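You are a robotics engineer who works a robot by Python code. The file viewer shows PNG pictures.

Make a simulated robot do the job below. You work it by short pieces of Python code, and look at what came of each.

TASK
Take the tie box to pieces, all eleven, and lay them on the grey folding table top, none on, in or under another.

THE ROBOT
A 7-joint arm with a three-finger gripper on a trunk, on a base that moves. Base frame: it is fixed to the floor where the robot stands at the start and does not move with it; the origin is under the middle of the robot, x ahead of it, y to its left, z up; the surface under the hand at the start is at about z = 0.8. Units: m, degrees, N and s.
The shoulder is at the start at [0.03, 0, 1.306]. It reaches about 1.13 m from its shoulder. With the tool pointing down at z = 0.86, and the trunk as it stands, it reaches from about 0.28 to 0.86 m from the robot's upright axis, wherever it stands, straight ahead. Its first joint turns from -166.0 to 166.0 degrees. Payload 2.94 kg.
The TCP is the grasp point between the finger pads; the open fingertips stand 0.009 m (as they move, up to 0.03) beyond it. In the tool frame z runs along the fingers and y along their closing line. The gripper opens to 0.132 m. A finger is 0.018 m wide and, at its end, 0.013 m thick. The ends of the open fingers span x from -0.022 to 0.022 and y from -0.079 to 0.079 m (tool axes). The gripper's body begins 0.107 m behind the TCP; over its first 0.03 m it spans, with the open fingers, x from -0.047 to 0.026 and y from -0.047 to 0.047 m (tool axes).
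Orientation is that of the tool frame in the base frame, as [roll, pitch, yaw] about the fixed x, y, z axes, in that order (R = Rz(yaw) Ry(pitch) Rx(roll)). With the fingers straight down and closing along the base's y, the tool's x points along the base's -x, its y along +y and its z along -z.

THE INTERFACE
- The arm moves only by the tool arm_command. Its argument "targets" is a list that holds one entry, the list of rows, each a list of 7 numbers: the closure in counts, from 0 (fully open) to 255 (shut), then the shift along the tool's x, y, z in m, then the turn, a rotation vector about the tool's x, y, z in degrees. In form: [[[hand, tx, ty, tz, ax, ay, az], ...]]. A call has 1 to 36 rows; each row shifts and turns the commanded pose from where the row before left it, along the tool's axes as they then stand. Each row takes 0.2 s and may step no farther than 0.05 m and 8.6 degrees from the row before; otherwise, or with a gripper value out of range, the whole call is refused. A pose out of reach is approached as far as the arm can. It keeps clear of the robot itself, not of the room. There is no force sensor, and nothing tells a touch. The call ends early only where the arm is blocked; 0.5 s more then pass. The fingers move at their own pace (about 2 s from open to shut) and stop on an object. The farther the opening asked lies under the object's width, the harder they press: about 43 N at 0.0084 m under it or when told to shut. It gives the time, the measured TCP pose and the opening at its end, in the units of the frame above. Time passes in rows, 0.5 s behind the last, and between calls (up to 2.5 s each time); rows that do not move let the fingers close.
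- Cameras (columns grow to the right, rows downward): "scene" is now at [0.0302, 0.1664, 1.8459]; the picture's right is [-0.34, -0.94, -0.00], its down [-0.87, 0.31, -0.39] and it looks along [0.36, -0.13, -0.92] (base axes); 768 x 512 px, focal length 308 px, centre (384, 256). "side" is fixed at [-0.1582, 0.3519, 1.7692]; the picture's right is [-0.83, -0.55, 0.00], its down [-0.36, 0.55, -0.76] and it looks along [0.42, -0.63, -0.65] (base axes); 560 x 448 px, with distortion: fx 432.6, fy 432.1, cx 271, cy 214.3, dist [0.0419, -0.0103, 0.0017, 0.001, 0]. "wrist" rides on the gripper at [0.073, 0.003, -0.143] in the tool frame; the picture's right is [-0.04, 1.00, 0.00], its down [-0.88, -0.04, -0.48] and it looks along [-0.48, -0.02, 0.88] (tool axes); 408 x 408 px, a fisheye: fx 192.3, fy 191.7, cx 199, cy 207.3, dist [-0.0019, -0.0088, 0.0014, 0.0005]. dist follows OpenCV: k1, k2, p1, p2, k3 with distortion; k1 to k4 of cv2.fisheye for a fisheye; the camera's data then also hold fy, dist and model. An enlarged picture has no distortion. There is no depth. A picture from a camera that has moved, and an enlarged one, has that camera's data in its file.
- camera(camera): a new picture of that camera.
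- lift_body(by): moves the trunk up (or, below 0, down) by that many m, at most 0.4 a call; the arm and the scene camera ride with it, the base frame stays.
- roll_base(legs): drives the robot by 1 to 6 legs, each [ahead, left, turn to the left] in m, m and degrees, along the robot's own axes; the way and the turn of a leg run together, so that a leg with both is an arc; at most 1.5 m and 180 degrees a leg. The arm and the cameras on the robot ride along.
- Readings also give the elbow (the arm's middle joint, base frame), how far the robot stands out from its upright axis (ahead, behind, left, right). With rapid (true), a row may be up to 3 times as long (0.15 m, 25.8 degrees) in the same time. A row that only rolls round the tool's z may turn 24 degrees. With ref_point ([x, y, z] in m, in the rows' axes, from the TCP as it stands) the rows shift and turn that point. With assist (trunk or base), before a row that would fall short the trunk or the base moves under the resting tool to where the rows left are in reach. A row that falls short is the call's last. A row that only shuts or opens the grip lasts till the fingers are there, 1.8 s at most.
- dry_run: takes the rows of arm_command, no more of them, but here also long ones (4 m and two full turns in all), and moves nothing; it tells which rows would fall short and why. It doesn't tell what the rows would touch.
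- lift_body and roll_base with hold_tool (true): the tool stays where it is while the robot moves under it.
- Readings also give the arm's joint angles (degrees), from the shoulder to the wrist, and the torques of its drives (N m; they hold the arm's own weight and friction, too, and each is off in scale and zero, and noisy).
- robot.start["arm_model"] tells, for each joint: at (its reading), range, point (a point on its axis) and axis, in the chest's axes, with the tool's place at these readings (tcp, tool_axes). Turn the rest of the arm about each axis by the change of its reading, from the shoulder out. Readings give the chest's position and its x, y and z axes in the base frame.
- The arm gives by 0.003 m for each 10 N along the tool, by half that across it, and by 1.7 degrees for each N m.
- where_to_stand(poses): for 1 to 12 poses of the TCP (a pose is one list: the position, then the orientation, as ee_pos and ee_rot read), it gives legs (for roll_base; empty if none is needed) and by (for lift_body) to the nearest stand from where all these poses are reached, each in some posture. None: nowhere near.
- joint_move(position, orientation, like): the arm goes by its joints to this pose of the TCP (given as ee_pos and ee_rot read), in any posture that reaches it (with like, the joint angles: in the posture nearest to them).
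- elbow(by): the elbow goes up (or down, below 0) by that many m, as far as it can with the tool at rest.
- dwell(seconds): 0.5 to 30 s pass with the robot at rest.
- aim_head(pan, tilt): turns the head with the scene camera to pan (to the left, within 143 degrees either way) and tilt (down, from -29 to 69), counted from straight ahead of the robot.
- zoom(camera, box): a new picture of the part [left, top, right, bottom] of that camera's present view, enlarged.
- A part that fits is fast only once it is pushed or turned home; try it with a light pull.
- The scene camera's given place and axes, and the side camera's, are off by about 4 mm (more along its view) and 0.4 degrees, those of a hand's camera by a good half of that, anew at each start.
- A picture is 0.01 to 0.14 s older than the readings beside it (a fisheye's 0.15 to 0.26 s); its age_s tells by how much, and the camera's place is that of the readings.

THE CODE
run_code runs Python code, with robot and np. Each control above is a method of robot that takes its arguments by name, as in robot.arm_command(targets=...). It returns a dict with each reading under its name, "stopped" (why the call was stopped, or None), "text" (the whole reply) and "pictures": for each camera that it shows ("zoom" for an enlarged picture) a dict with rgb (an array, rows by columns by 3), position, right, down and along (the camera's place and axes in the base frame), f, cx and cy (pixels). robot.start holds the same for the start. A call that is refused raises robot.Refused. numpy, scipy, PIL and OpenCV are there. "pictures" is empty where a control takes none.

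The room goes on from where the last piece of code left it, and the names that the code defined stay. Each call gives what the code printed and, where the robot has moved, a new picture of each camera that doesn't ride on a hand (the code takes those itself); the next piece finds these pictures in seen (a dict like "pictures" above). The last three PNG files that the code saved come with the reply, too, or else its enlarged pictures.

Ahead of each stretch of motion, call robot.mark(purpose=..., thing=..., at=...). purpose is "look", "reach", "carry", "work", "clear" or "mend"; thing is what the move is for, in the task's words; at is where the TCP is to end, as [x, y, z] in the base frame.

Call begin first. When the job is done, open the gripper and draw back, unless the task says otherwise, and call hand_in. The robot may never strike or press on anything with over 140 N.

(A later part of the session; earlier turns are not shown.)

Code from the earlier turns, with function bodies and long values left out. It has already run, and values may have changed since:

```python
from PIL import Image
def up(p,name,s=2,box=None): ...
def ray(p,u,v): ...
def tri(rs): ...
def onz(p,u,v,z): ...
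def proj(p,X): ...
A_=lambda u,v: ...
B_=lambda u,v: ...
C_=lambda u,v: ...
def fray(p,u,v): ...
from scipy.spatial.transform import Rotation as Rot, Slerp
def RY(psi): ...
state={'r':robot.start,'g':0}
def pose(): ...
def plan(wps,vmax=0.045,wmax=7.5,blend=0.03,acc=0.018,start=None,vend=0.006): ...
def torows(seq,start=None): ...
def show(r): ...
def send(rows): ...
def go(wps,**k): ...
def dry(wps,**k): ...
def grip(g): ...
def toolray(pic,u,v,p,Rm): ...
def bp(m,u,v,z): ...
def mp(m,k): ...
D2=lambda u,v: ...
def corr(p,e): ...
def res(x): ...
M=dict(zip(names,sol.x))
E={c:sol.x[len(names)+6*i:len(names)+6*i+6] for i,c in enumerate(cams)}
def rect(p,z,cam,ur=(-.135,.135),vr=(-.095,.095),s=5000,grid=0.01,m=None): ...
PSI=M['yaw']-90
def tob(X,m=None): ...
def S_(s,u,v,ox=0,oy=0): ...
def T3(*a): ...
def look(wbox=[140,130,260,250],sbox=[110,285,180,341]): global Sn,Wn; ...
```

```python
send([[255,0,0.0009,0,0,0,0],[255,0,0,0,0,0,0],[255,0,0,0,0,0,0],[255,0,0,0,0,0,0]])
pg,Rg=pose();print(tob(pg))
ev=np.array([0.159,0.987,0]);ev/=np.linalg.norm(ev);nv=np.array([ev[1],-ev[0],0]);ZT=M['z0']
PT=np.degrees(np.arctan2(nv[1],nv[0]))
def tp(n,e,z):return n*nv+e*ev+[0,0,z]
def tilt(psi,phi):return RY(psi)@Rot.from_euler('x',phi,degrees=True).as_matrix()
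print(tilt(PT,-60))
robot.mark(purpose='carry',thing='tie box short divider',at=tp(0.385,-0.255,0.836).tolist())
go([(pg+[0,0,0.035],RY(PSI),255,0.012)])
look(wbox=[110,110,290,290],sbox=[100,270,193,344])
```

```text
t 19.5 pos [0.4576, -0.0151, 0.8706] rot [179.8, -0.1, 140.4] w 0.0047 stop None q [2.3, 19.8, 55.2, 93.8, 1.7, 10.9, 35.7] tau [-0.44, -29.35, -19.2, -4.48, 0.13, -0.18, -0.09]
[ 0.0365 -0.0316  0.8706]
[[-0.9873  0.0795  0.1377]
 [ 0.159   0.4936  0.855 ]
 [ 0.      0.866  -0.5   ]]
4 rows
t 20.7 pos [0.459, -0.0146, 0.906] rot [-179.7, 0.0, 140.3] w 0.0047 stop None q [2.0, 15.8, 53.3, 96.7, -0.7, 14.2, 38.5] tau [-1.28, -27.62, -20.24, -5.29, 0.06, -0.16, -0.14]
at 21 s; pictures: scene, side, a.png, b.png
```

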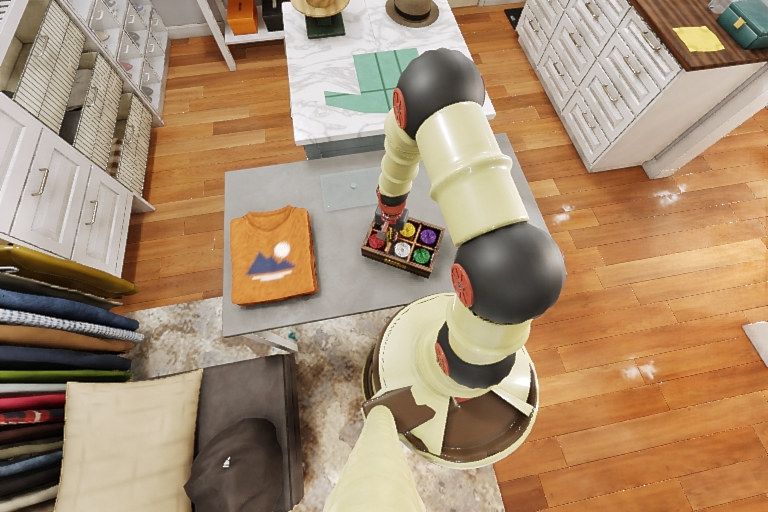

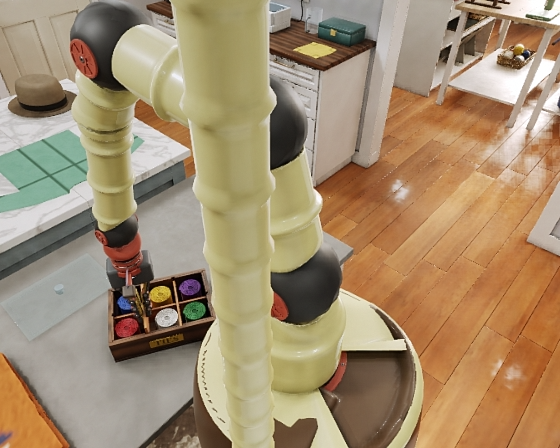

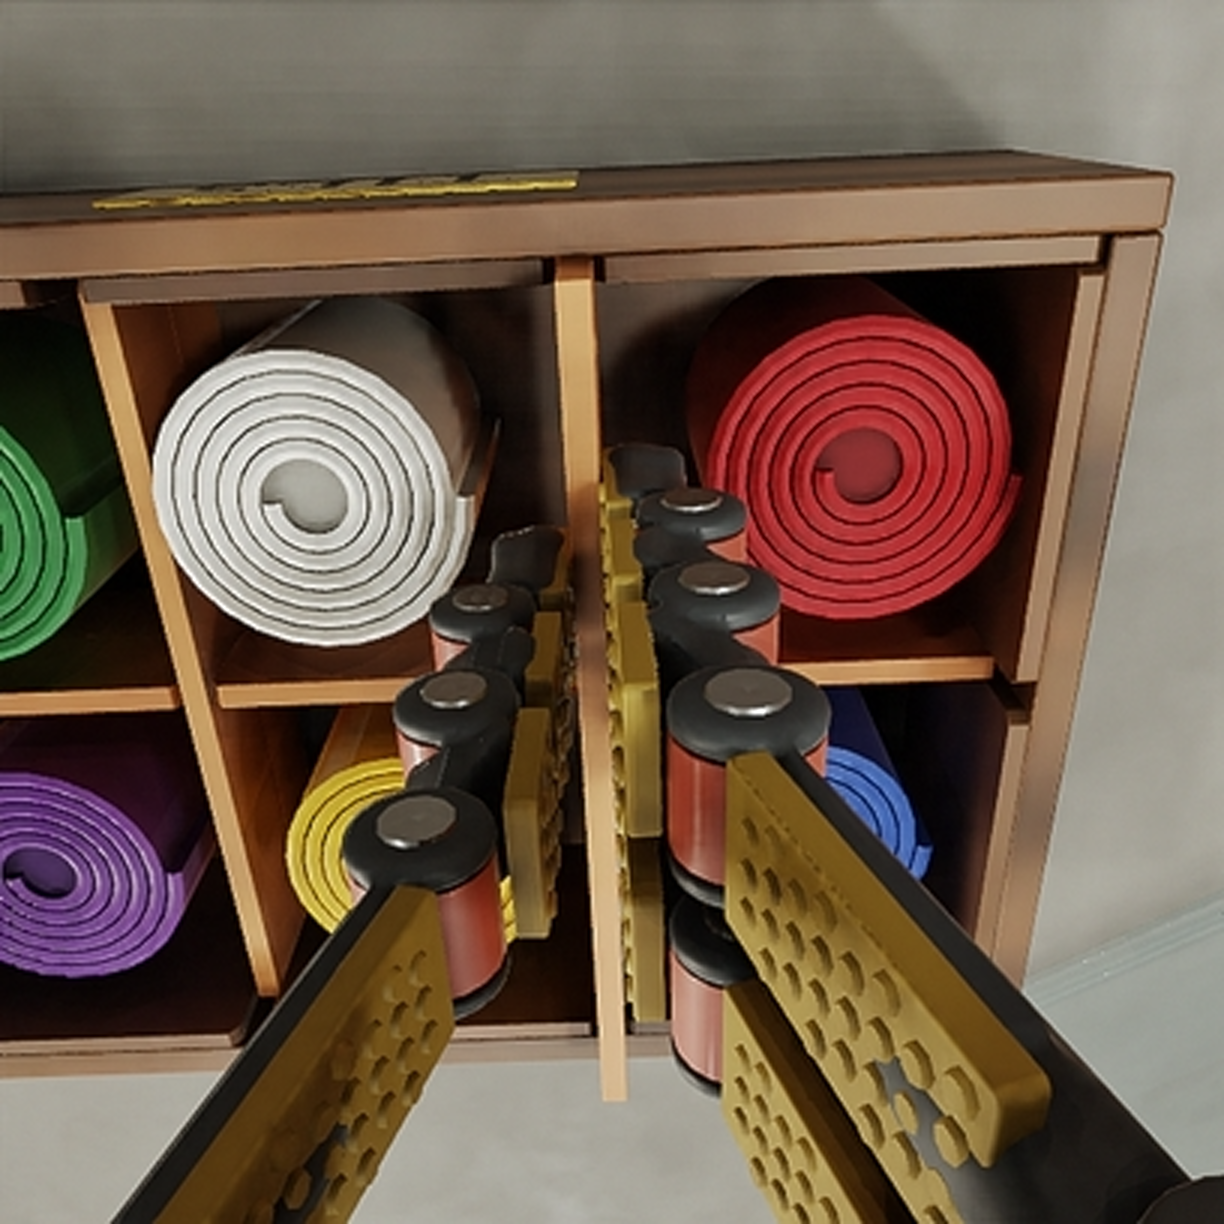

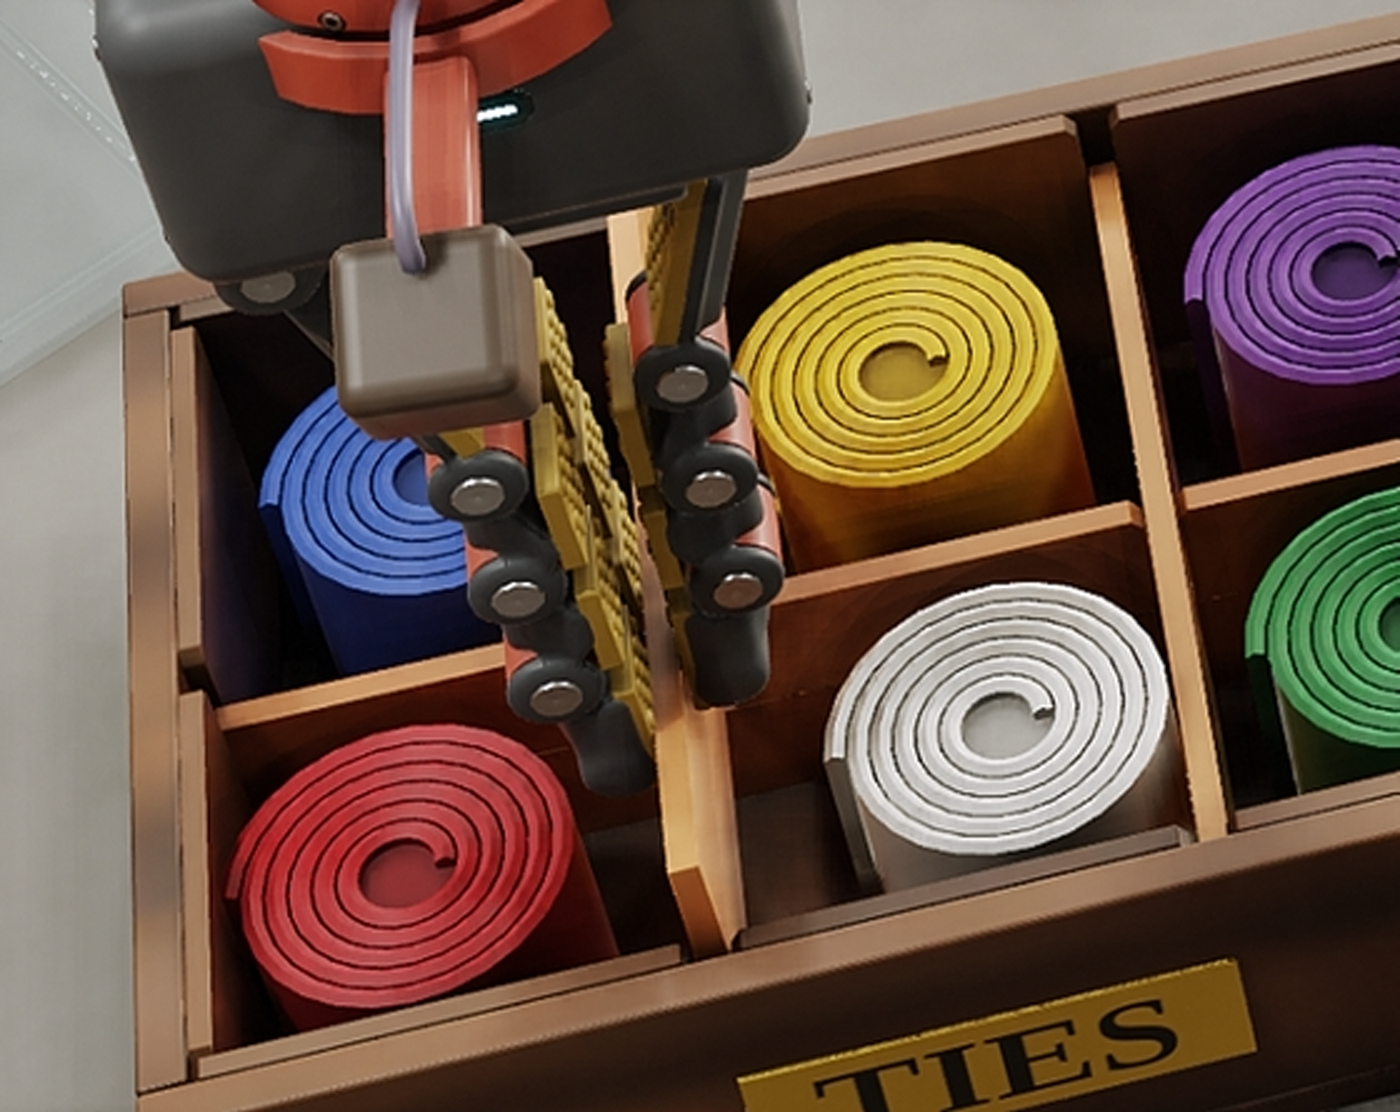

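```python
Rp=tilt(PT,-60)
wps=[(pg+[0.0007,0,0.095],RY(PSI),255,0.025),(tp(0.385,-0.25,0.945),tilt(PT-4,-48),255),(tp(0.385,-0.255,0.846),Rp,255,0.03)]
dry(wps,blend=0.02)
seq=plan(wps,blend=0.02)
for q,Rq,g in seq: print(tob(q),Rq[:,2])
```

```text
15 rows every row is in reach
[ 0.0376 -0.0309  0.9199] [-0.0026 -0.0031 -1.    ]
[ 0.0372 -0.031   0.9436] [-0.0012 -0.0015 -1.    ]
[ 0.0315 -0.0293  0.9611] [ 0.0021  0.0042 -1.    ]
[ 0.0048 -0.0207  0.9634] [ 0.0384  0.0817 -0.9959]
[-0.0345 -0.008   0.9607] [ 0.0795  0.1828 -0.9799]
[-0.0738  0.0048  0.958 ] [ 0.1138  0.2841 -0.952 ]
[-0.1131  0.0175  0.9553] [ 0.1407  0.3838 -0.9126]
[-0.1525  0.0302  0.9526] [ 0.1598  0.4804 -0.8624]
[-0.1918  0.0429  0.9499] [ 0.1707  0.5724 -0.802 ]
[-0.2311  0.0556  0.9472] [ 0.1732  0.6583 -0.7326]
[-0.2596  0.0649  0.9398] [ 0.1689  0.725  -0.6677]
[-0.2648  0.0668  0.9156] [ 0.1614  0.7665 -0.6216]
[-0.2661  0.0676  0.8871] [ 0.1527  0.805  -0.5732]
[-0.2673  0.0683  0.8598] [ 0.1431  0.8389 -0.5251]
[-0.2679  0.0686  0.846 ] [ 0.1377  0.855  -0.5   ]
at 21 s; pictures: scene, side
```

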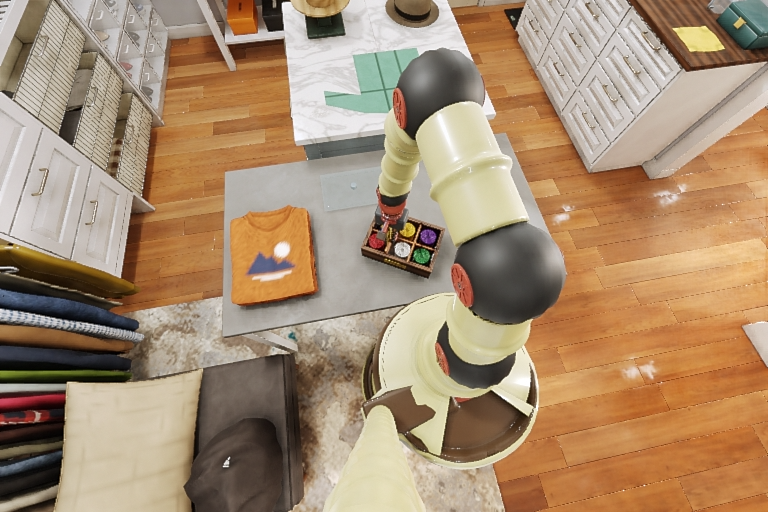

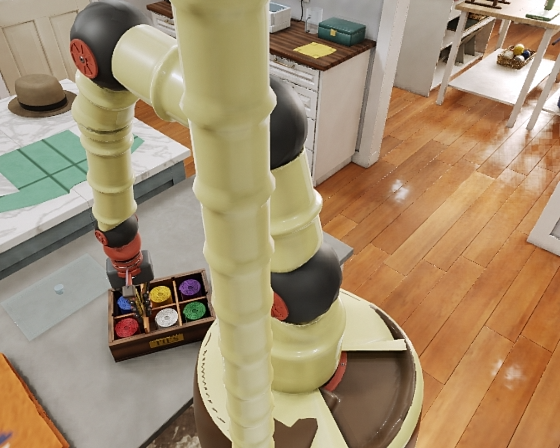

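```python
go(wps,blend=0.02)
print(state['r']['text'])
Wn=robot.zoom(camera='wrist',box=[80,80,320,320])['pictures']['zoom'];up(Wn,'a.png',3)
W=robot.camera(camera='wrist')['pictures']['wrist'];up(W,'b.png',2.5)
```

```text
15 rows
t 24.4 pos [0.3398, -0.3141, 0.8452] rot [120.1, -0.2, 170.7] w 0.0047 stop None q [63.4, 53.8, 54.6, 44.9, 30.8, 82.2, -74.7] tau [0.14, -38.4, -19.43, -6.72, 0.58, 2.55, -0.03]
clock: 24.4
ee_pos: [0.3398, -0.3141, 0.8452]
ee_rot: [120.1, -0.2, 170.7]
grip_width: 0.0047
joint angles: [63.4, 53.8, 54.6, 44.9, 30.8, 82.2, -74.7]
joint torques: [0.14, -38.4, -19.43, -6.72, 0.58, 2.55, -0.03]
elbow: [0.2029, -0.3409, 1.3286]
joints allow a turn about the tool's z of: [250.0, -100.0]
trunk travel left (down, up): [-0.37, 0.17]
robot x, y, heading: [0.0005, 0.0031, 0.0]
stands out: [0.371, 0.27, 0.27, 0.597]
chest position: [0.0038, -0.0037, 1.3101]
chest axes: [[1.0, 0.0, -0.003], [0.0, 1.0, 0.0035], [0.003, -0.0035, 1.0]]
head pan, tilt: [-19.8, 67.1]
at 24 s; pictures: scene, side, a.png, b.png
```

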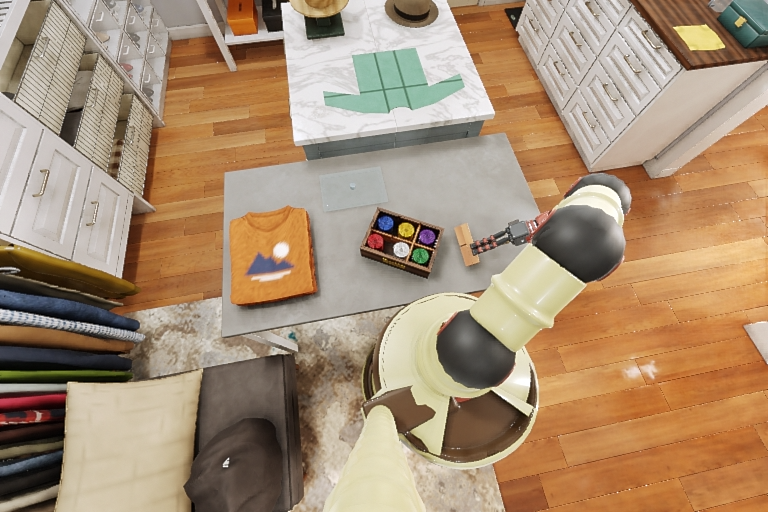

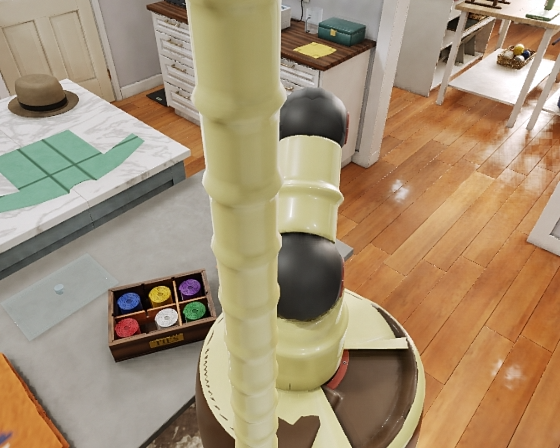

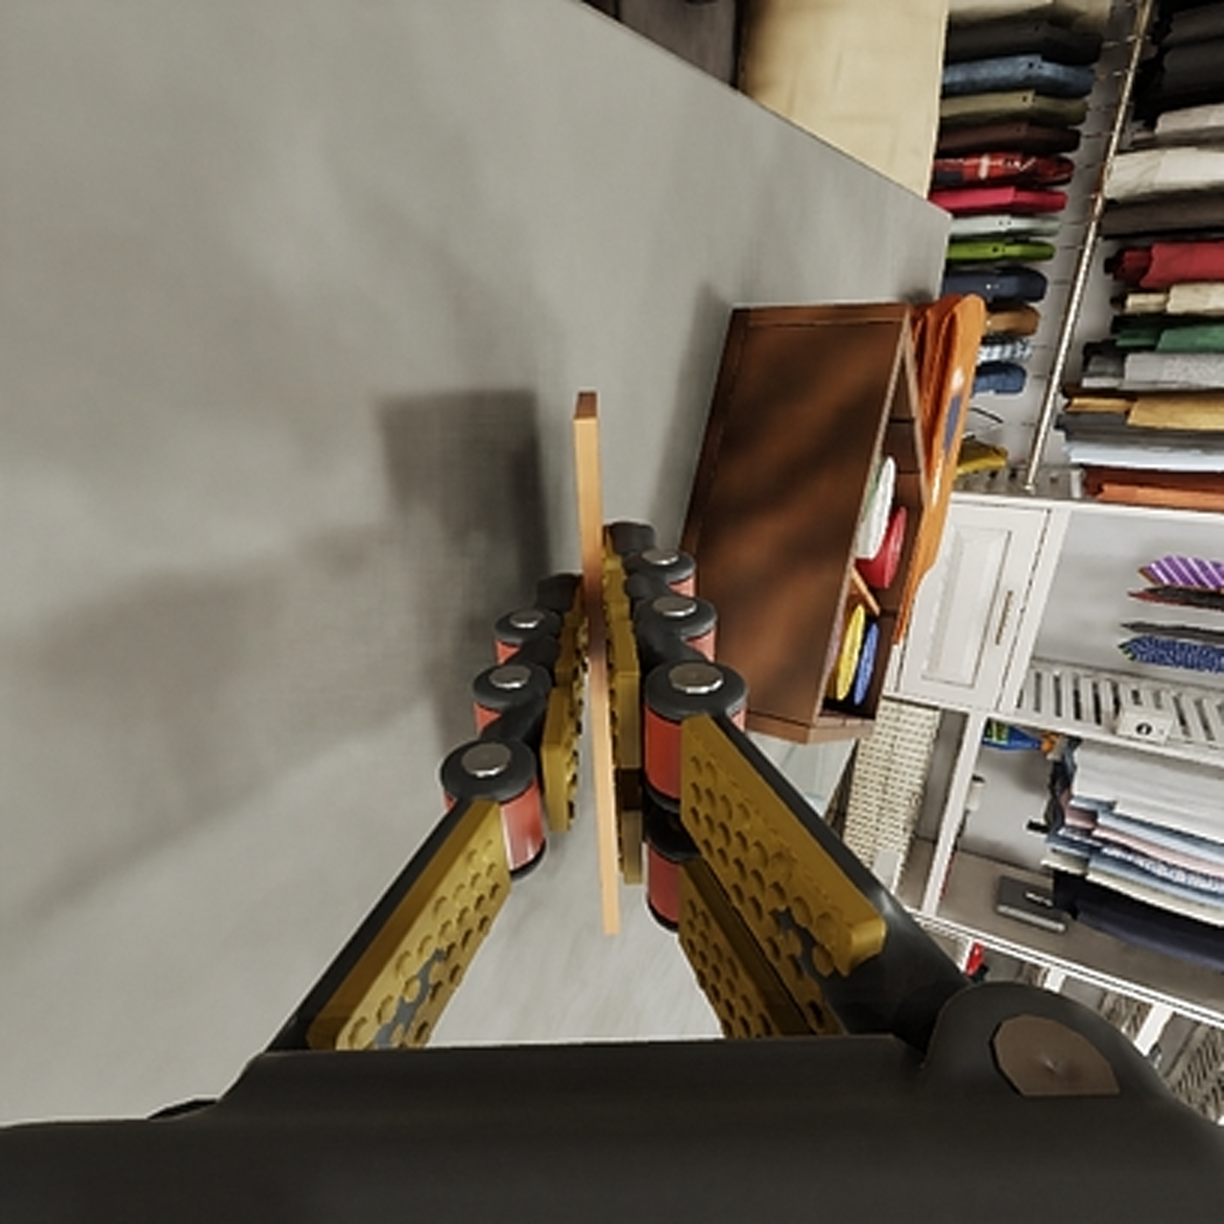

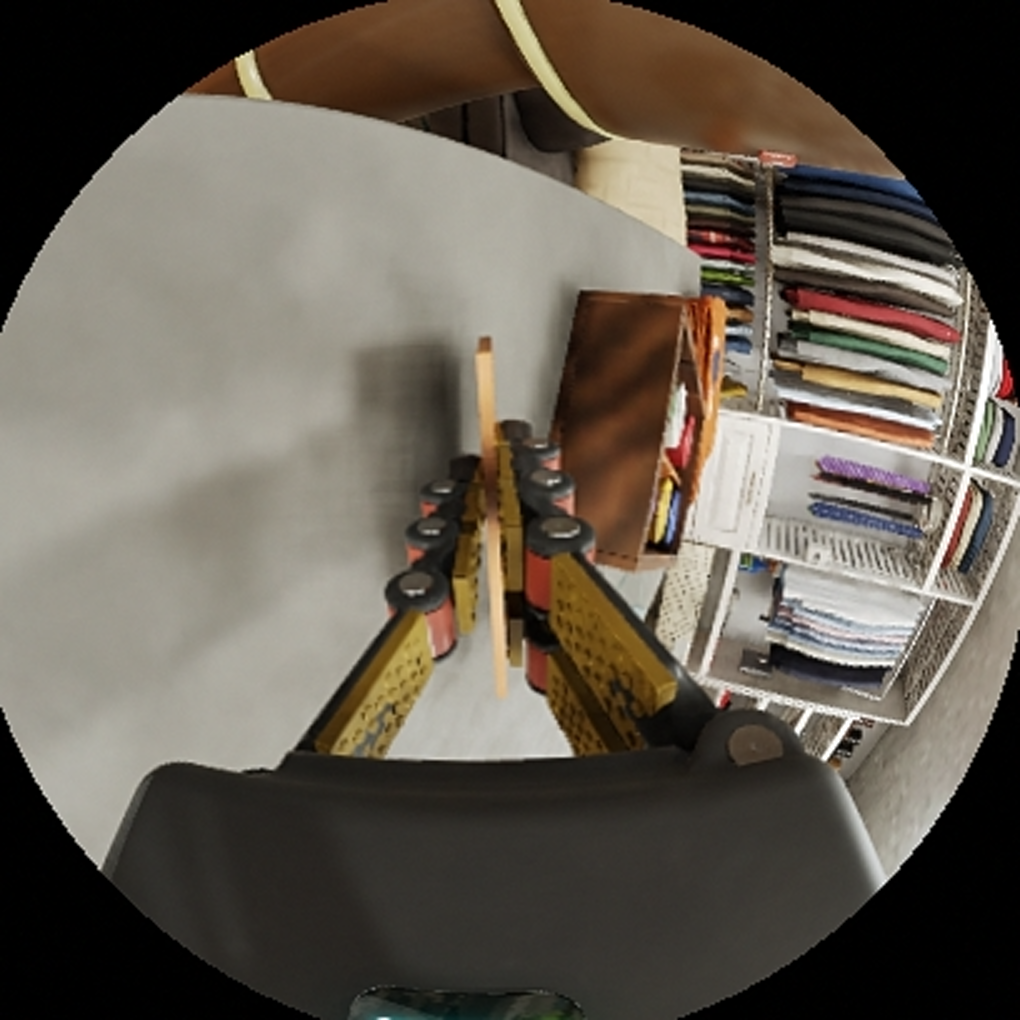

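```python
for k,uv in (('botNR',(733,308)),('topNR',(911,303)),('topFR',(805,744))):
    X=mp(M,k)
    for q in (Wn,corr(Wn,E['wrist'])):
        o,d=ray(q,*C_(*uv));t=((X-o)[:2]@d[:2])/(d[:2]@d[:2]);print(k,X,o+t*d)
Cb=robot.zoom(camera='scene',box=[355,195,483,280])['pictures']['zoom'];up(Cb,'a.png',2)
Image.fromarray(rect(Cb,M['z3'],'scene')).save('b.png')
```

```text
botNR [ 0.3092 -0.105   0.8024] [ 0.3082 -0.1049  0.7963]
botNR [ 0.3092 -0.105   0.8024] [ 0.3092 -0.105   0.8001]
topNR [ 0.3092 -0.105   0.8737] [ 0.3088 -0.105   0.8698]
topNR [ 0.3092 -0.105   0.8737] [ 0.3097 -0.1051  0.8731]
topFR [ 0.4442 -0.2177  0.8737] [ 0.4457 -0.2191  0.8682]
topFR [ 0.4442 -0.2177  0.8737] [ 0.4454 -0.2189  0.8713]
at 24 s; pictures: a.png, b.png
```

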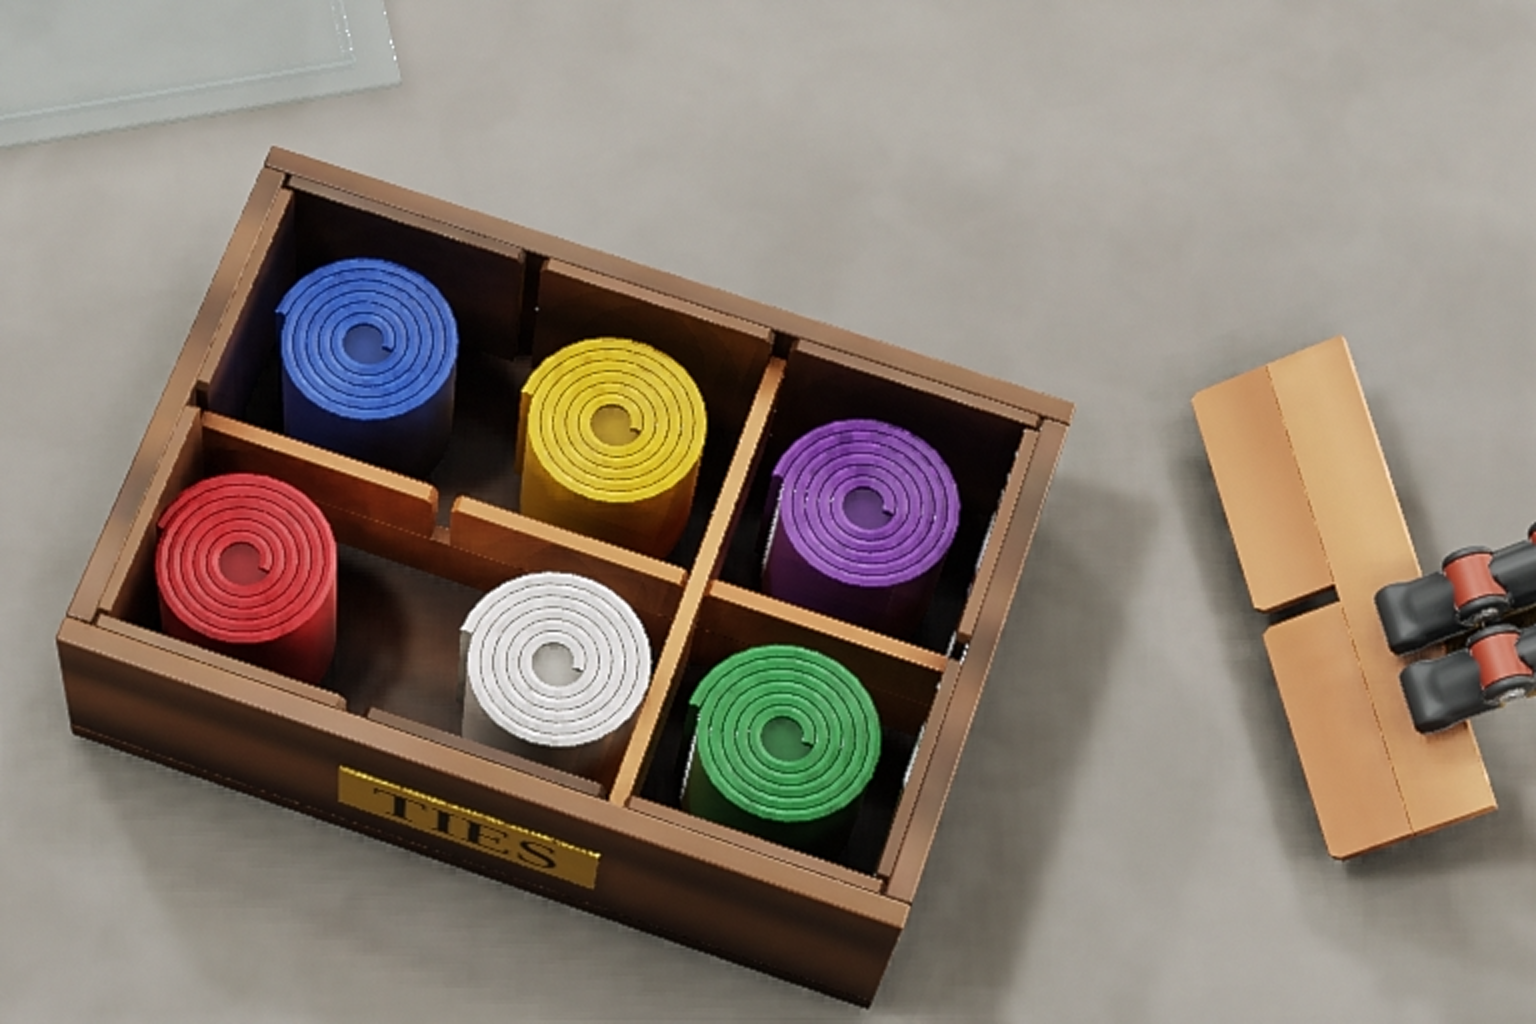

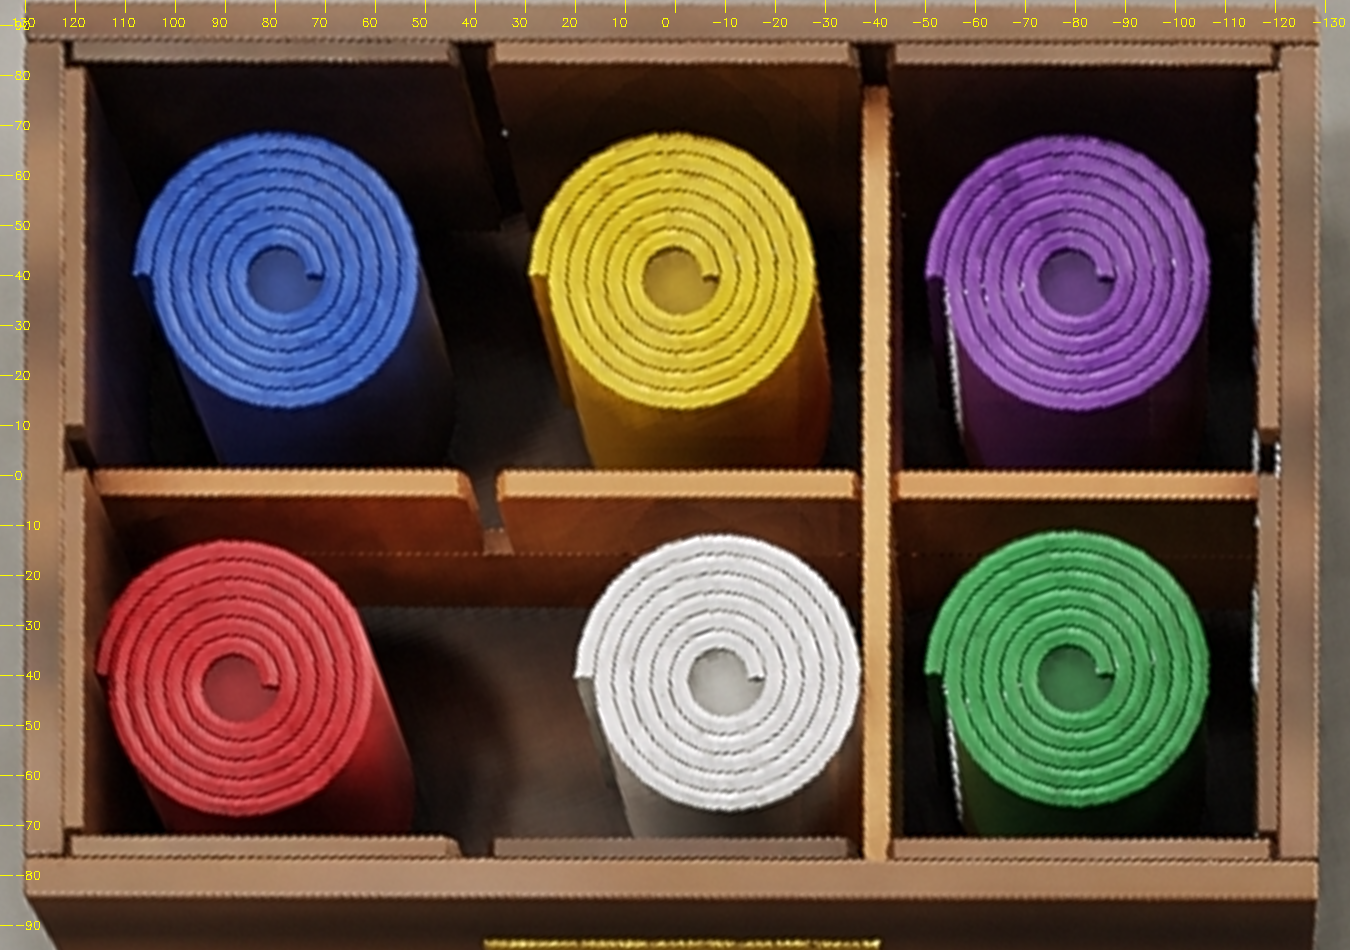

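```python
ZT=0.7995
go([(tp(0.385,-0.255,0.8345),Rp,255,0.006)])
Wn=robot.zoom(camera='wrist',box=[130,130,270,270])['pictures']['zoom'];up(Wn,'a.png',2.5)
```

```text
2 rows
t 25.5 pos [0.3383, -0.3135, 0.8341] rot [119.4, 0.2, 170.6] w 0.0047 stop None q [63.6, 55.0, 55.3, 42.8, 30.9, 83.0, -75.0] tau [0.21, -40.04, -19.11, -6.17, 0.52, 2.3, -0.21]
at 26 s; pictures: scene, side, a.png
```

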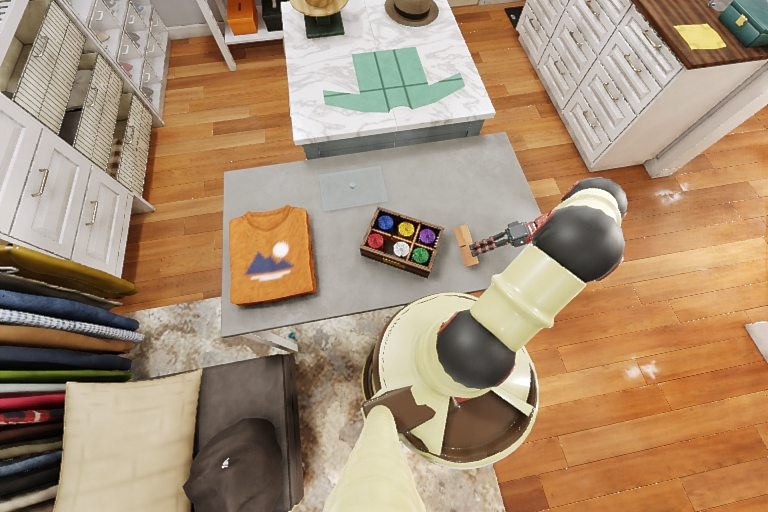

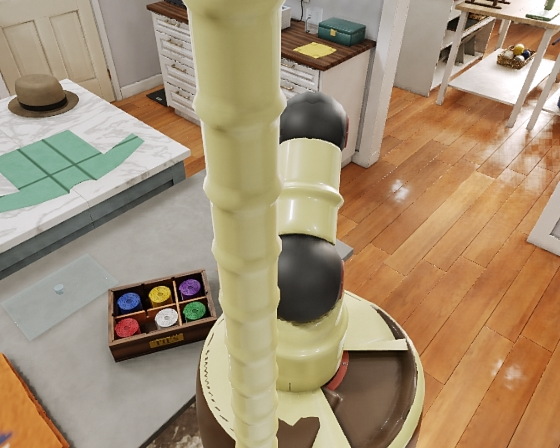

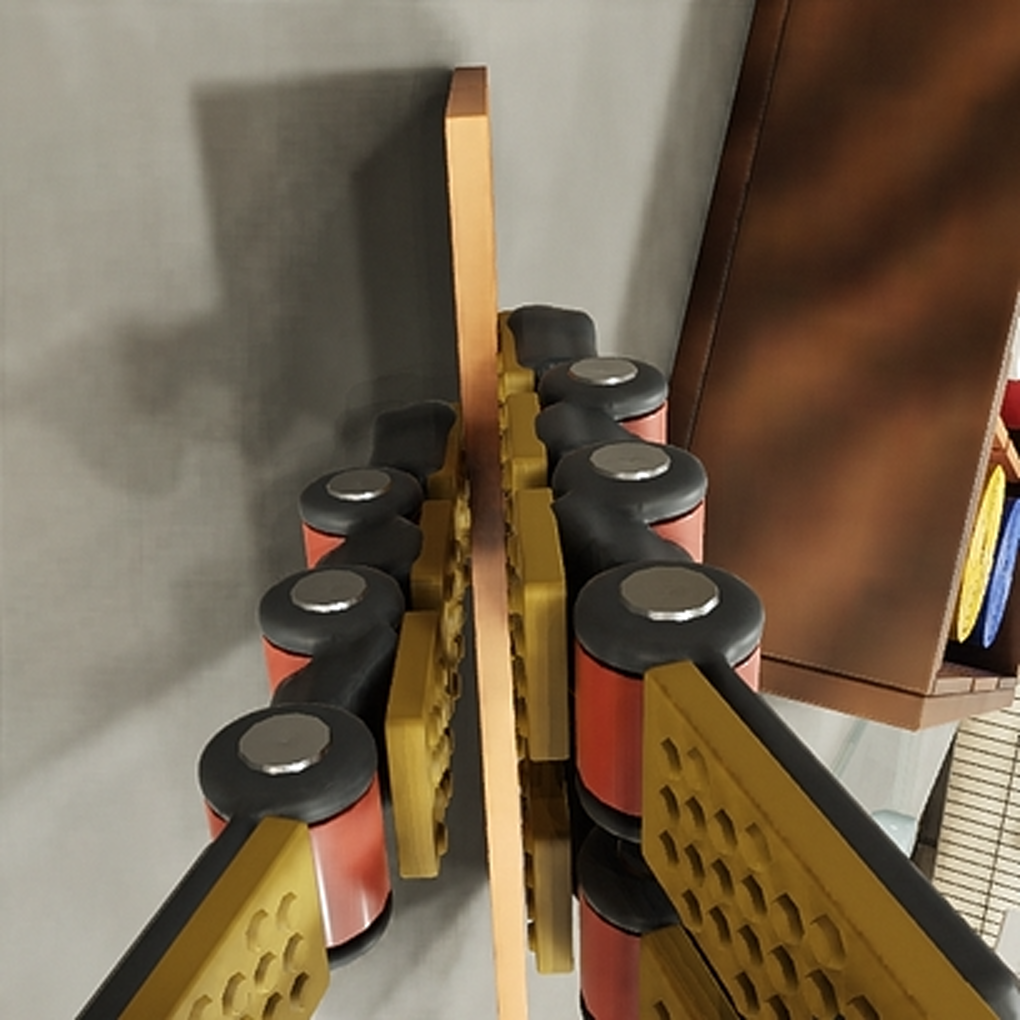

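```python
p,_=pose()
robot.mark(purpose='clear',thing='tie box short divider',at=(p-0.04*ev).tolist())
rows=[[233,0,0,0,0,0,0]]
state['g']=233
rows+=torows(plan([(p-0.04*ev+[0,0,0.001],Rp,233,0.012)]))
send(rows)
Wn=robot.zoom(camera='wrist',box=[100,100,300,300])['pictures']['zoom'];up(Wn,'a.png',2.5)
Cb=robot.zoom(camera='scene',box=[400,200,528,285])['pictures']['zoom'];up(Cb,'b.png',1.5)
```

```text
t 28.2 pos [0.3316, -0.3508, 0.8346] rot [120.0, 0.0, 170.8] w 0.0106 stop None q [65.7, 58.9, 51.1, 39.5, 28.8, 86.1, -73.9] tau [-0.61, -41.44, -20.97, -7.49, 0.61, 2.55, -0.04]
at 28 s; pictures: scene, side, a.png, b.png
```

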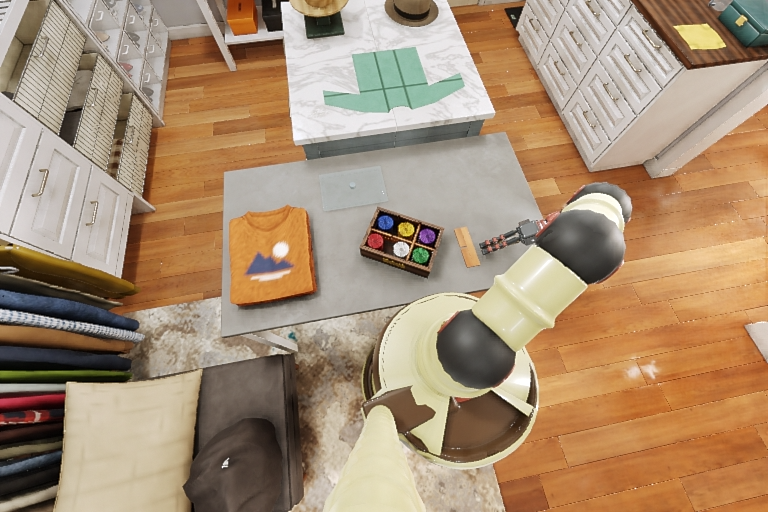

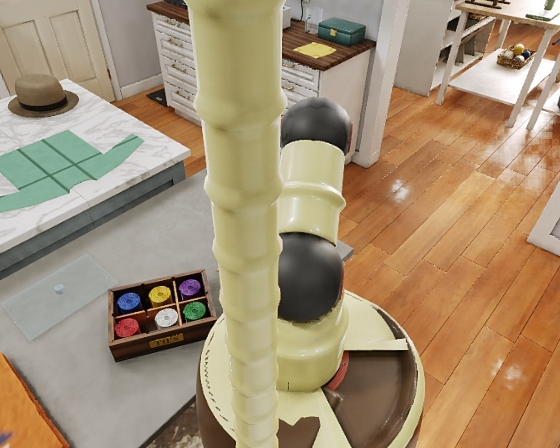

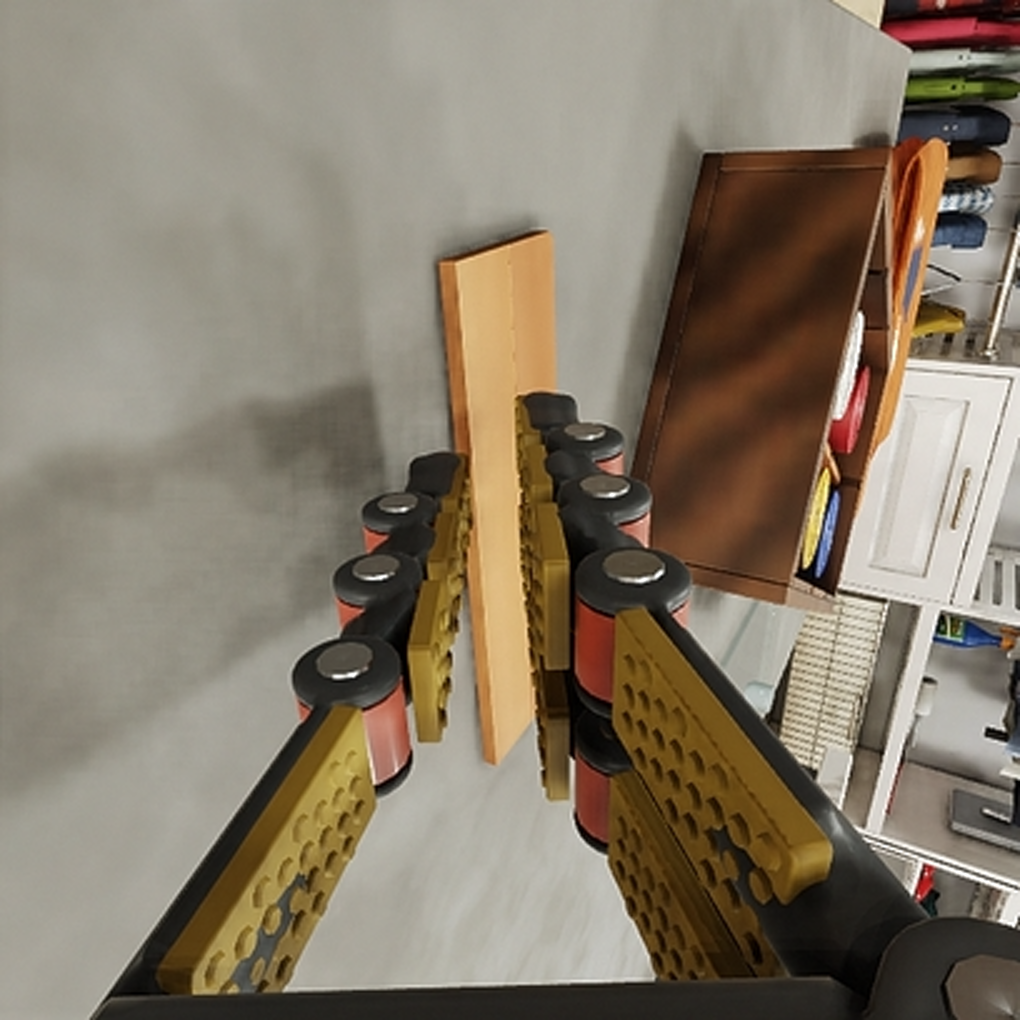

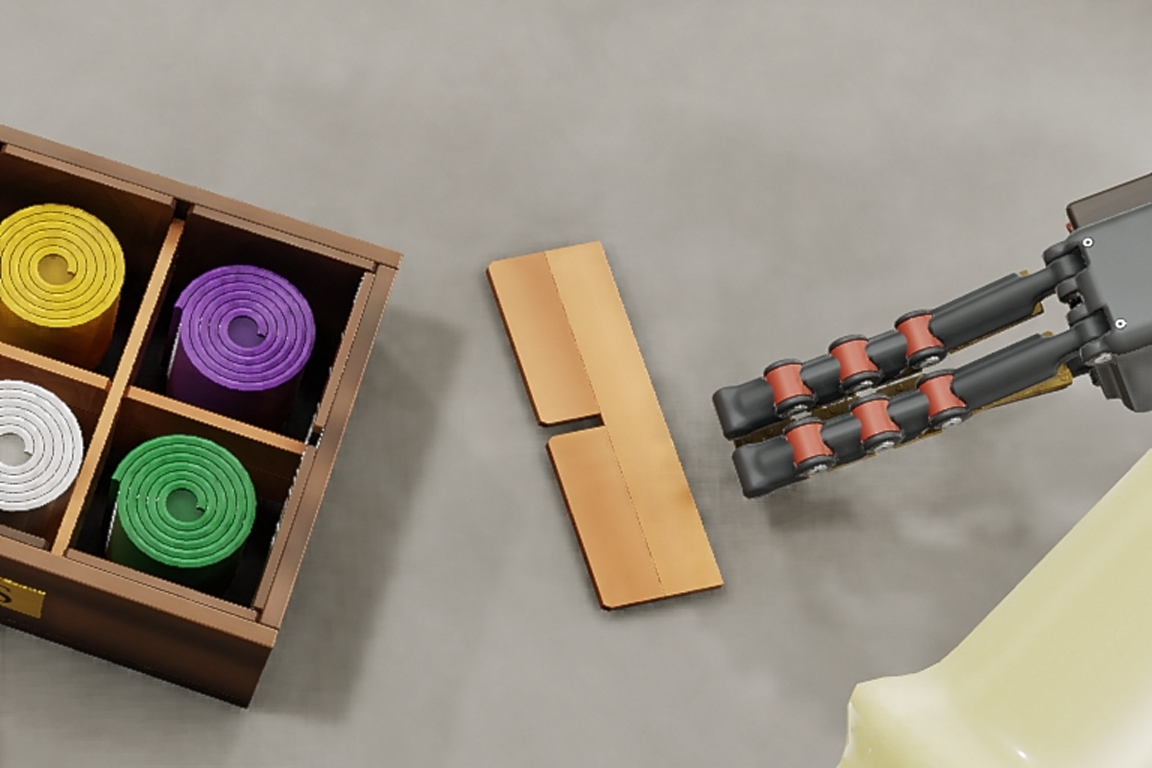

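```python
p,_=pose()
T=bp(M,-0.0413,0.006,0.897)
robot.mark(purpose='reach',thing='tie box second short divider',at=T.tolist())
wps=[(p+[0,0.01,0.09],tilt(PT-4,-48),253),(T+[0,0,0.045],RY(PSI),253),(T,RY(PSI),253,0.02)]
dry(wps,blend=0.03)
go(wps,blend=0.03)
print(tob(pose()[0]))
look(wbox=[130,130,270,270],sbox=[140,265,210,321])
```

```text
14 rows every row is in reach
14 rows
t 32.0 pos [0.4351, -0.0985, 0.8946] rot [-180.0, 0.3, 140.7] w 0.0 stop None q [13.8, 11.8, 60.1, 94.0, -0.4, 13.7, 25.9] tau [0.46, -26.41, -20.26, -5.52, 0.19, -0.07, -0.14]
[-0.042   0.0046  0.8946]
at 32 s; pictures: scene, side, a.png, b.png
```

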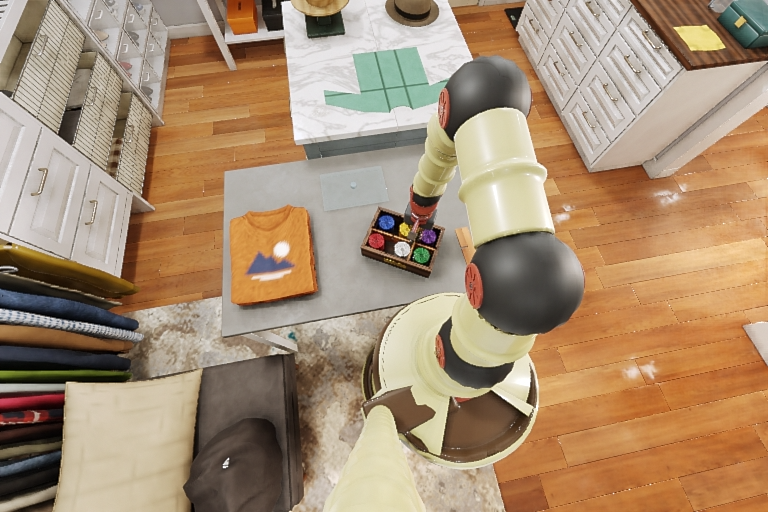

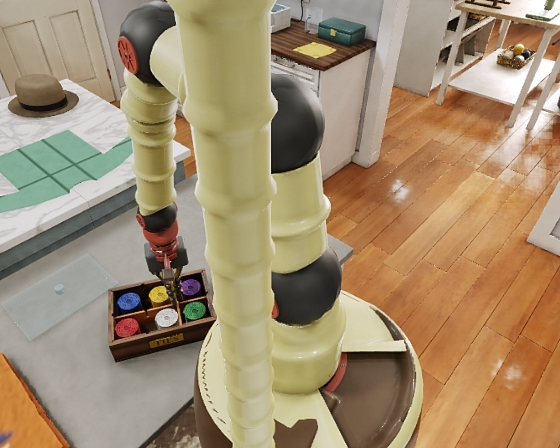

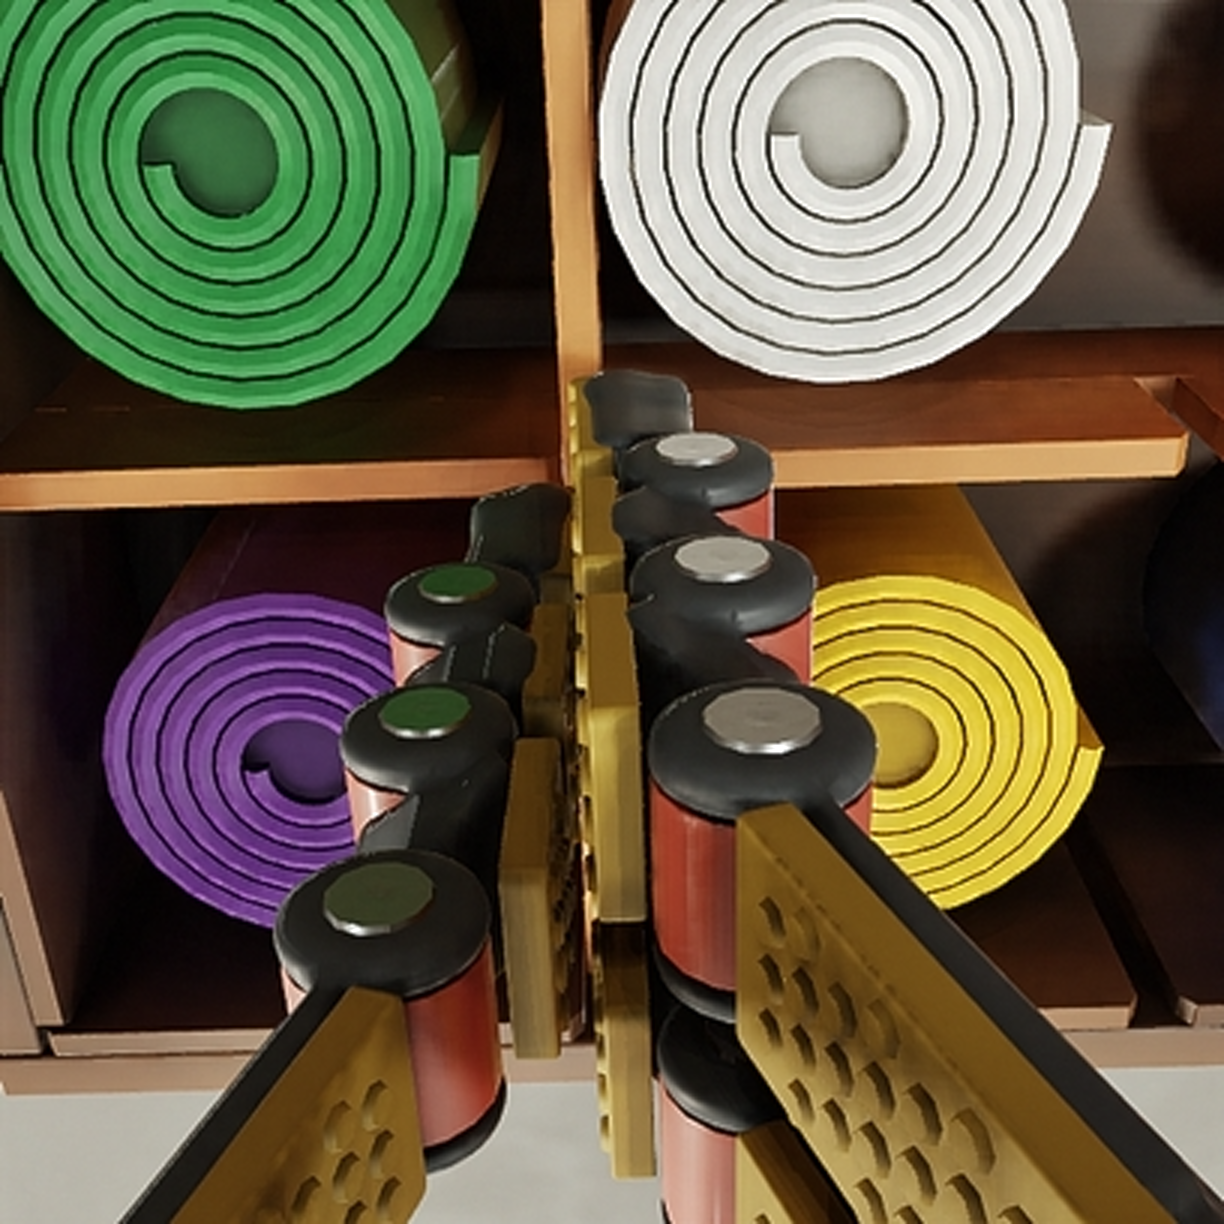

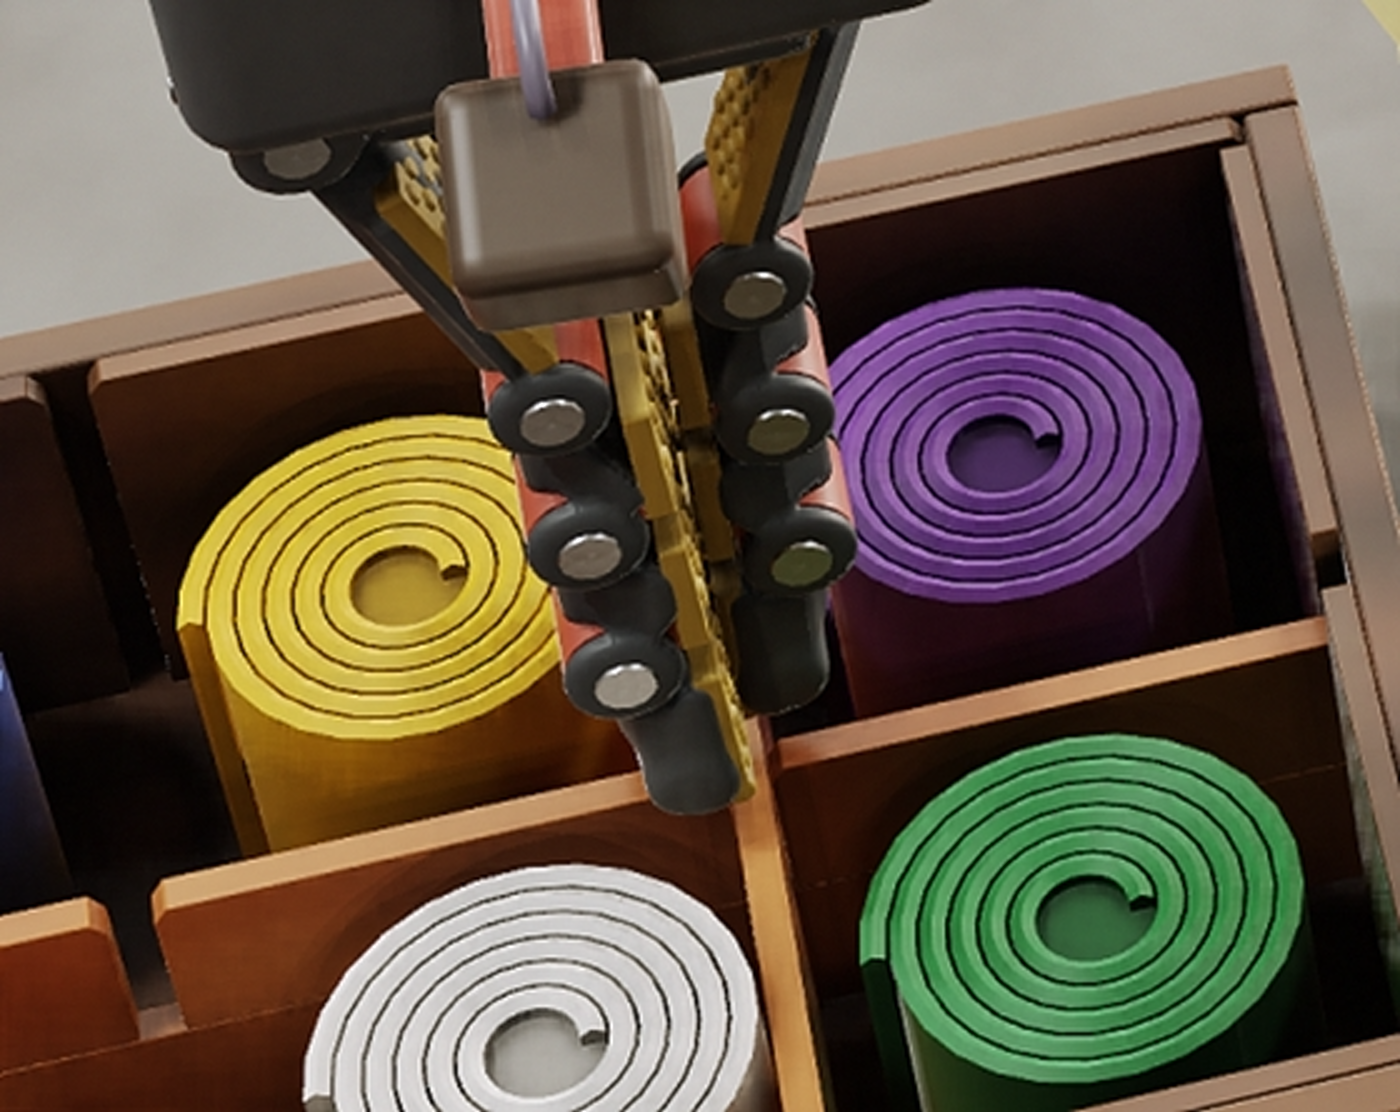

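```python
print('tip pad',T3(('wrist',Wn,C_(567,388)),('side',Sn,S_(2.5,756,790))))
robot.mark(purpose='work',thing='ties beside the short divider',at=bp(M,-0.0416,0.031,0.886).tolist())
seq=plan([(bp(M,-0.0416,0.007,0.8860),RY(PSI),253,0.01),(bp(M,-0.0416,0.031,0.8860),RY(PSI),253,0.01)],blend=0.002)
rows=torows(seq)+[[236,0,0,0,0,0,0]]
send(rows)
print(tob(pose()[0]))
look(wbox=[130,130,270,270],sbox=[140,265,210,321])
```

```text
tip pad (array([-0.0416, -0.0138,  0.8698]), array([0.0005, 0.0005]))
t 33.5 pos [0.4575, -0.117, 0.8883] rot [-179.9, 0.0, 139.7] w 0.0095 stop None q [15.3, 15.2, 58.7, 90.1, -0.3, 15.8, 25.3] tau [-0.55, -26.0, -19.02, -5.34, 0.2, -0.09, -0.08]
[-0.0418  0.0336  0.8883]
at 34 s; pictures: scene, side, a.png, b.png
```

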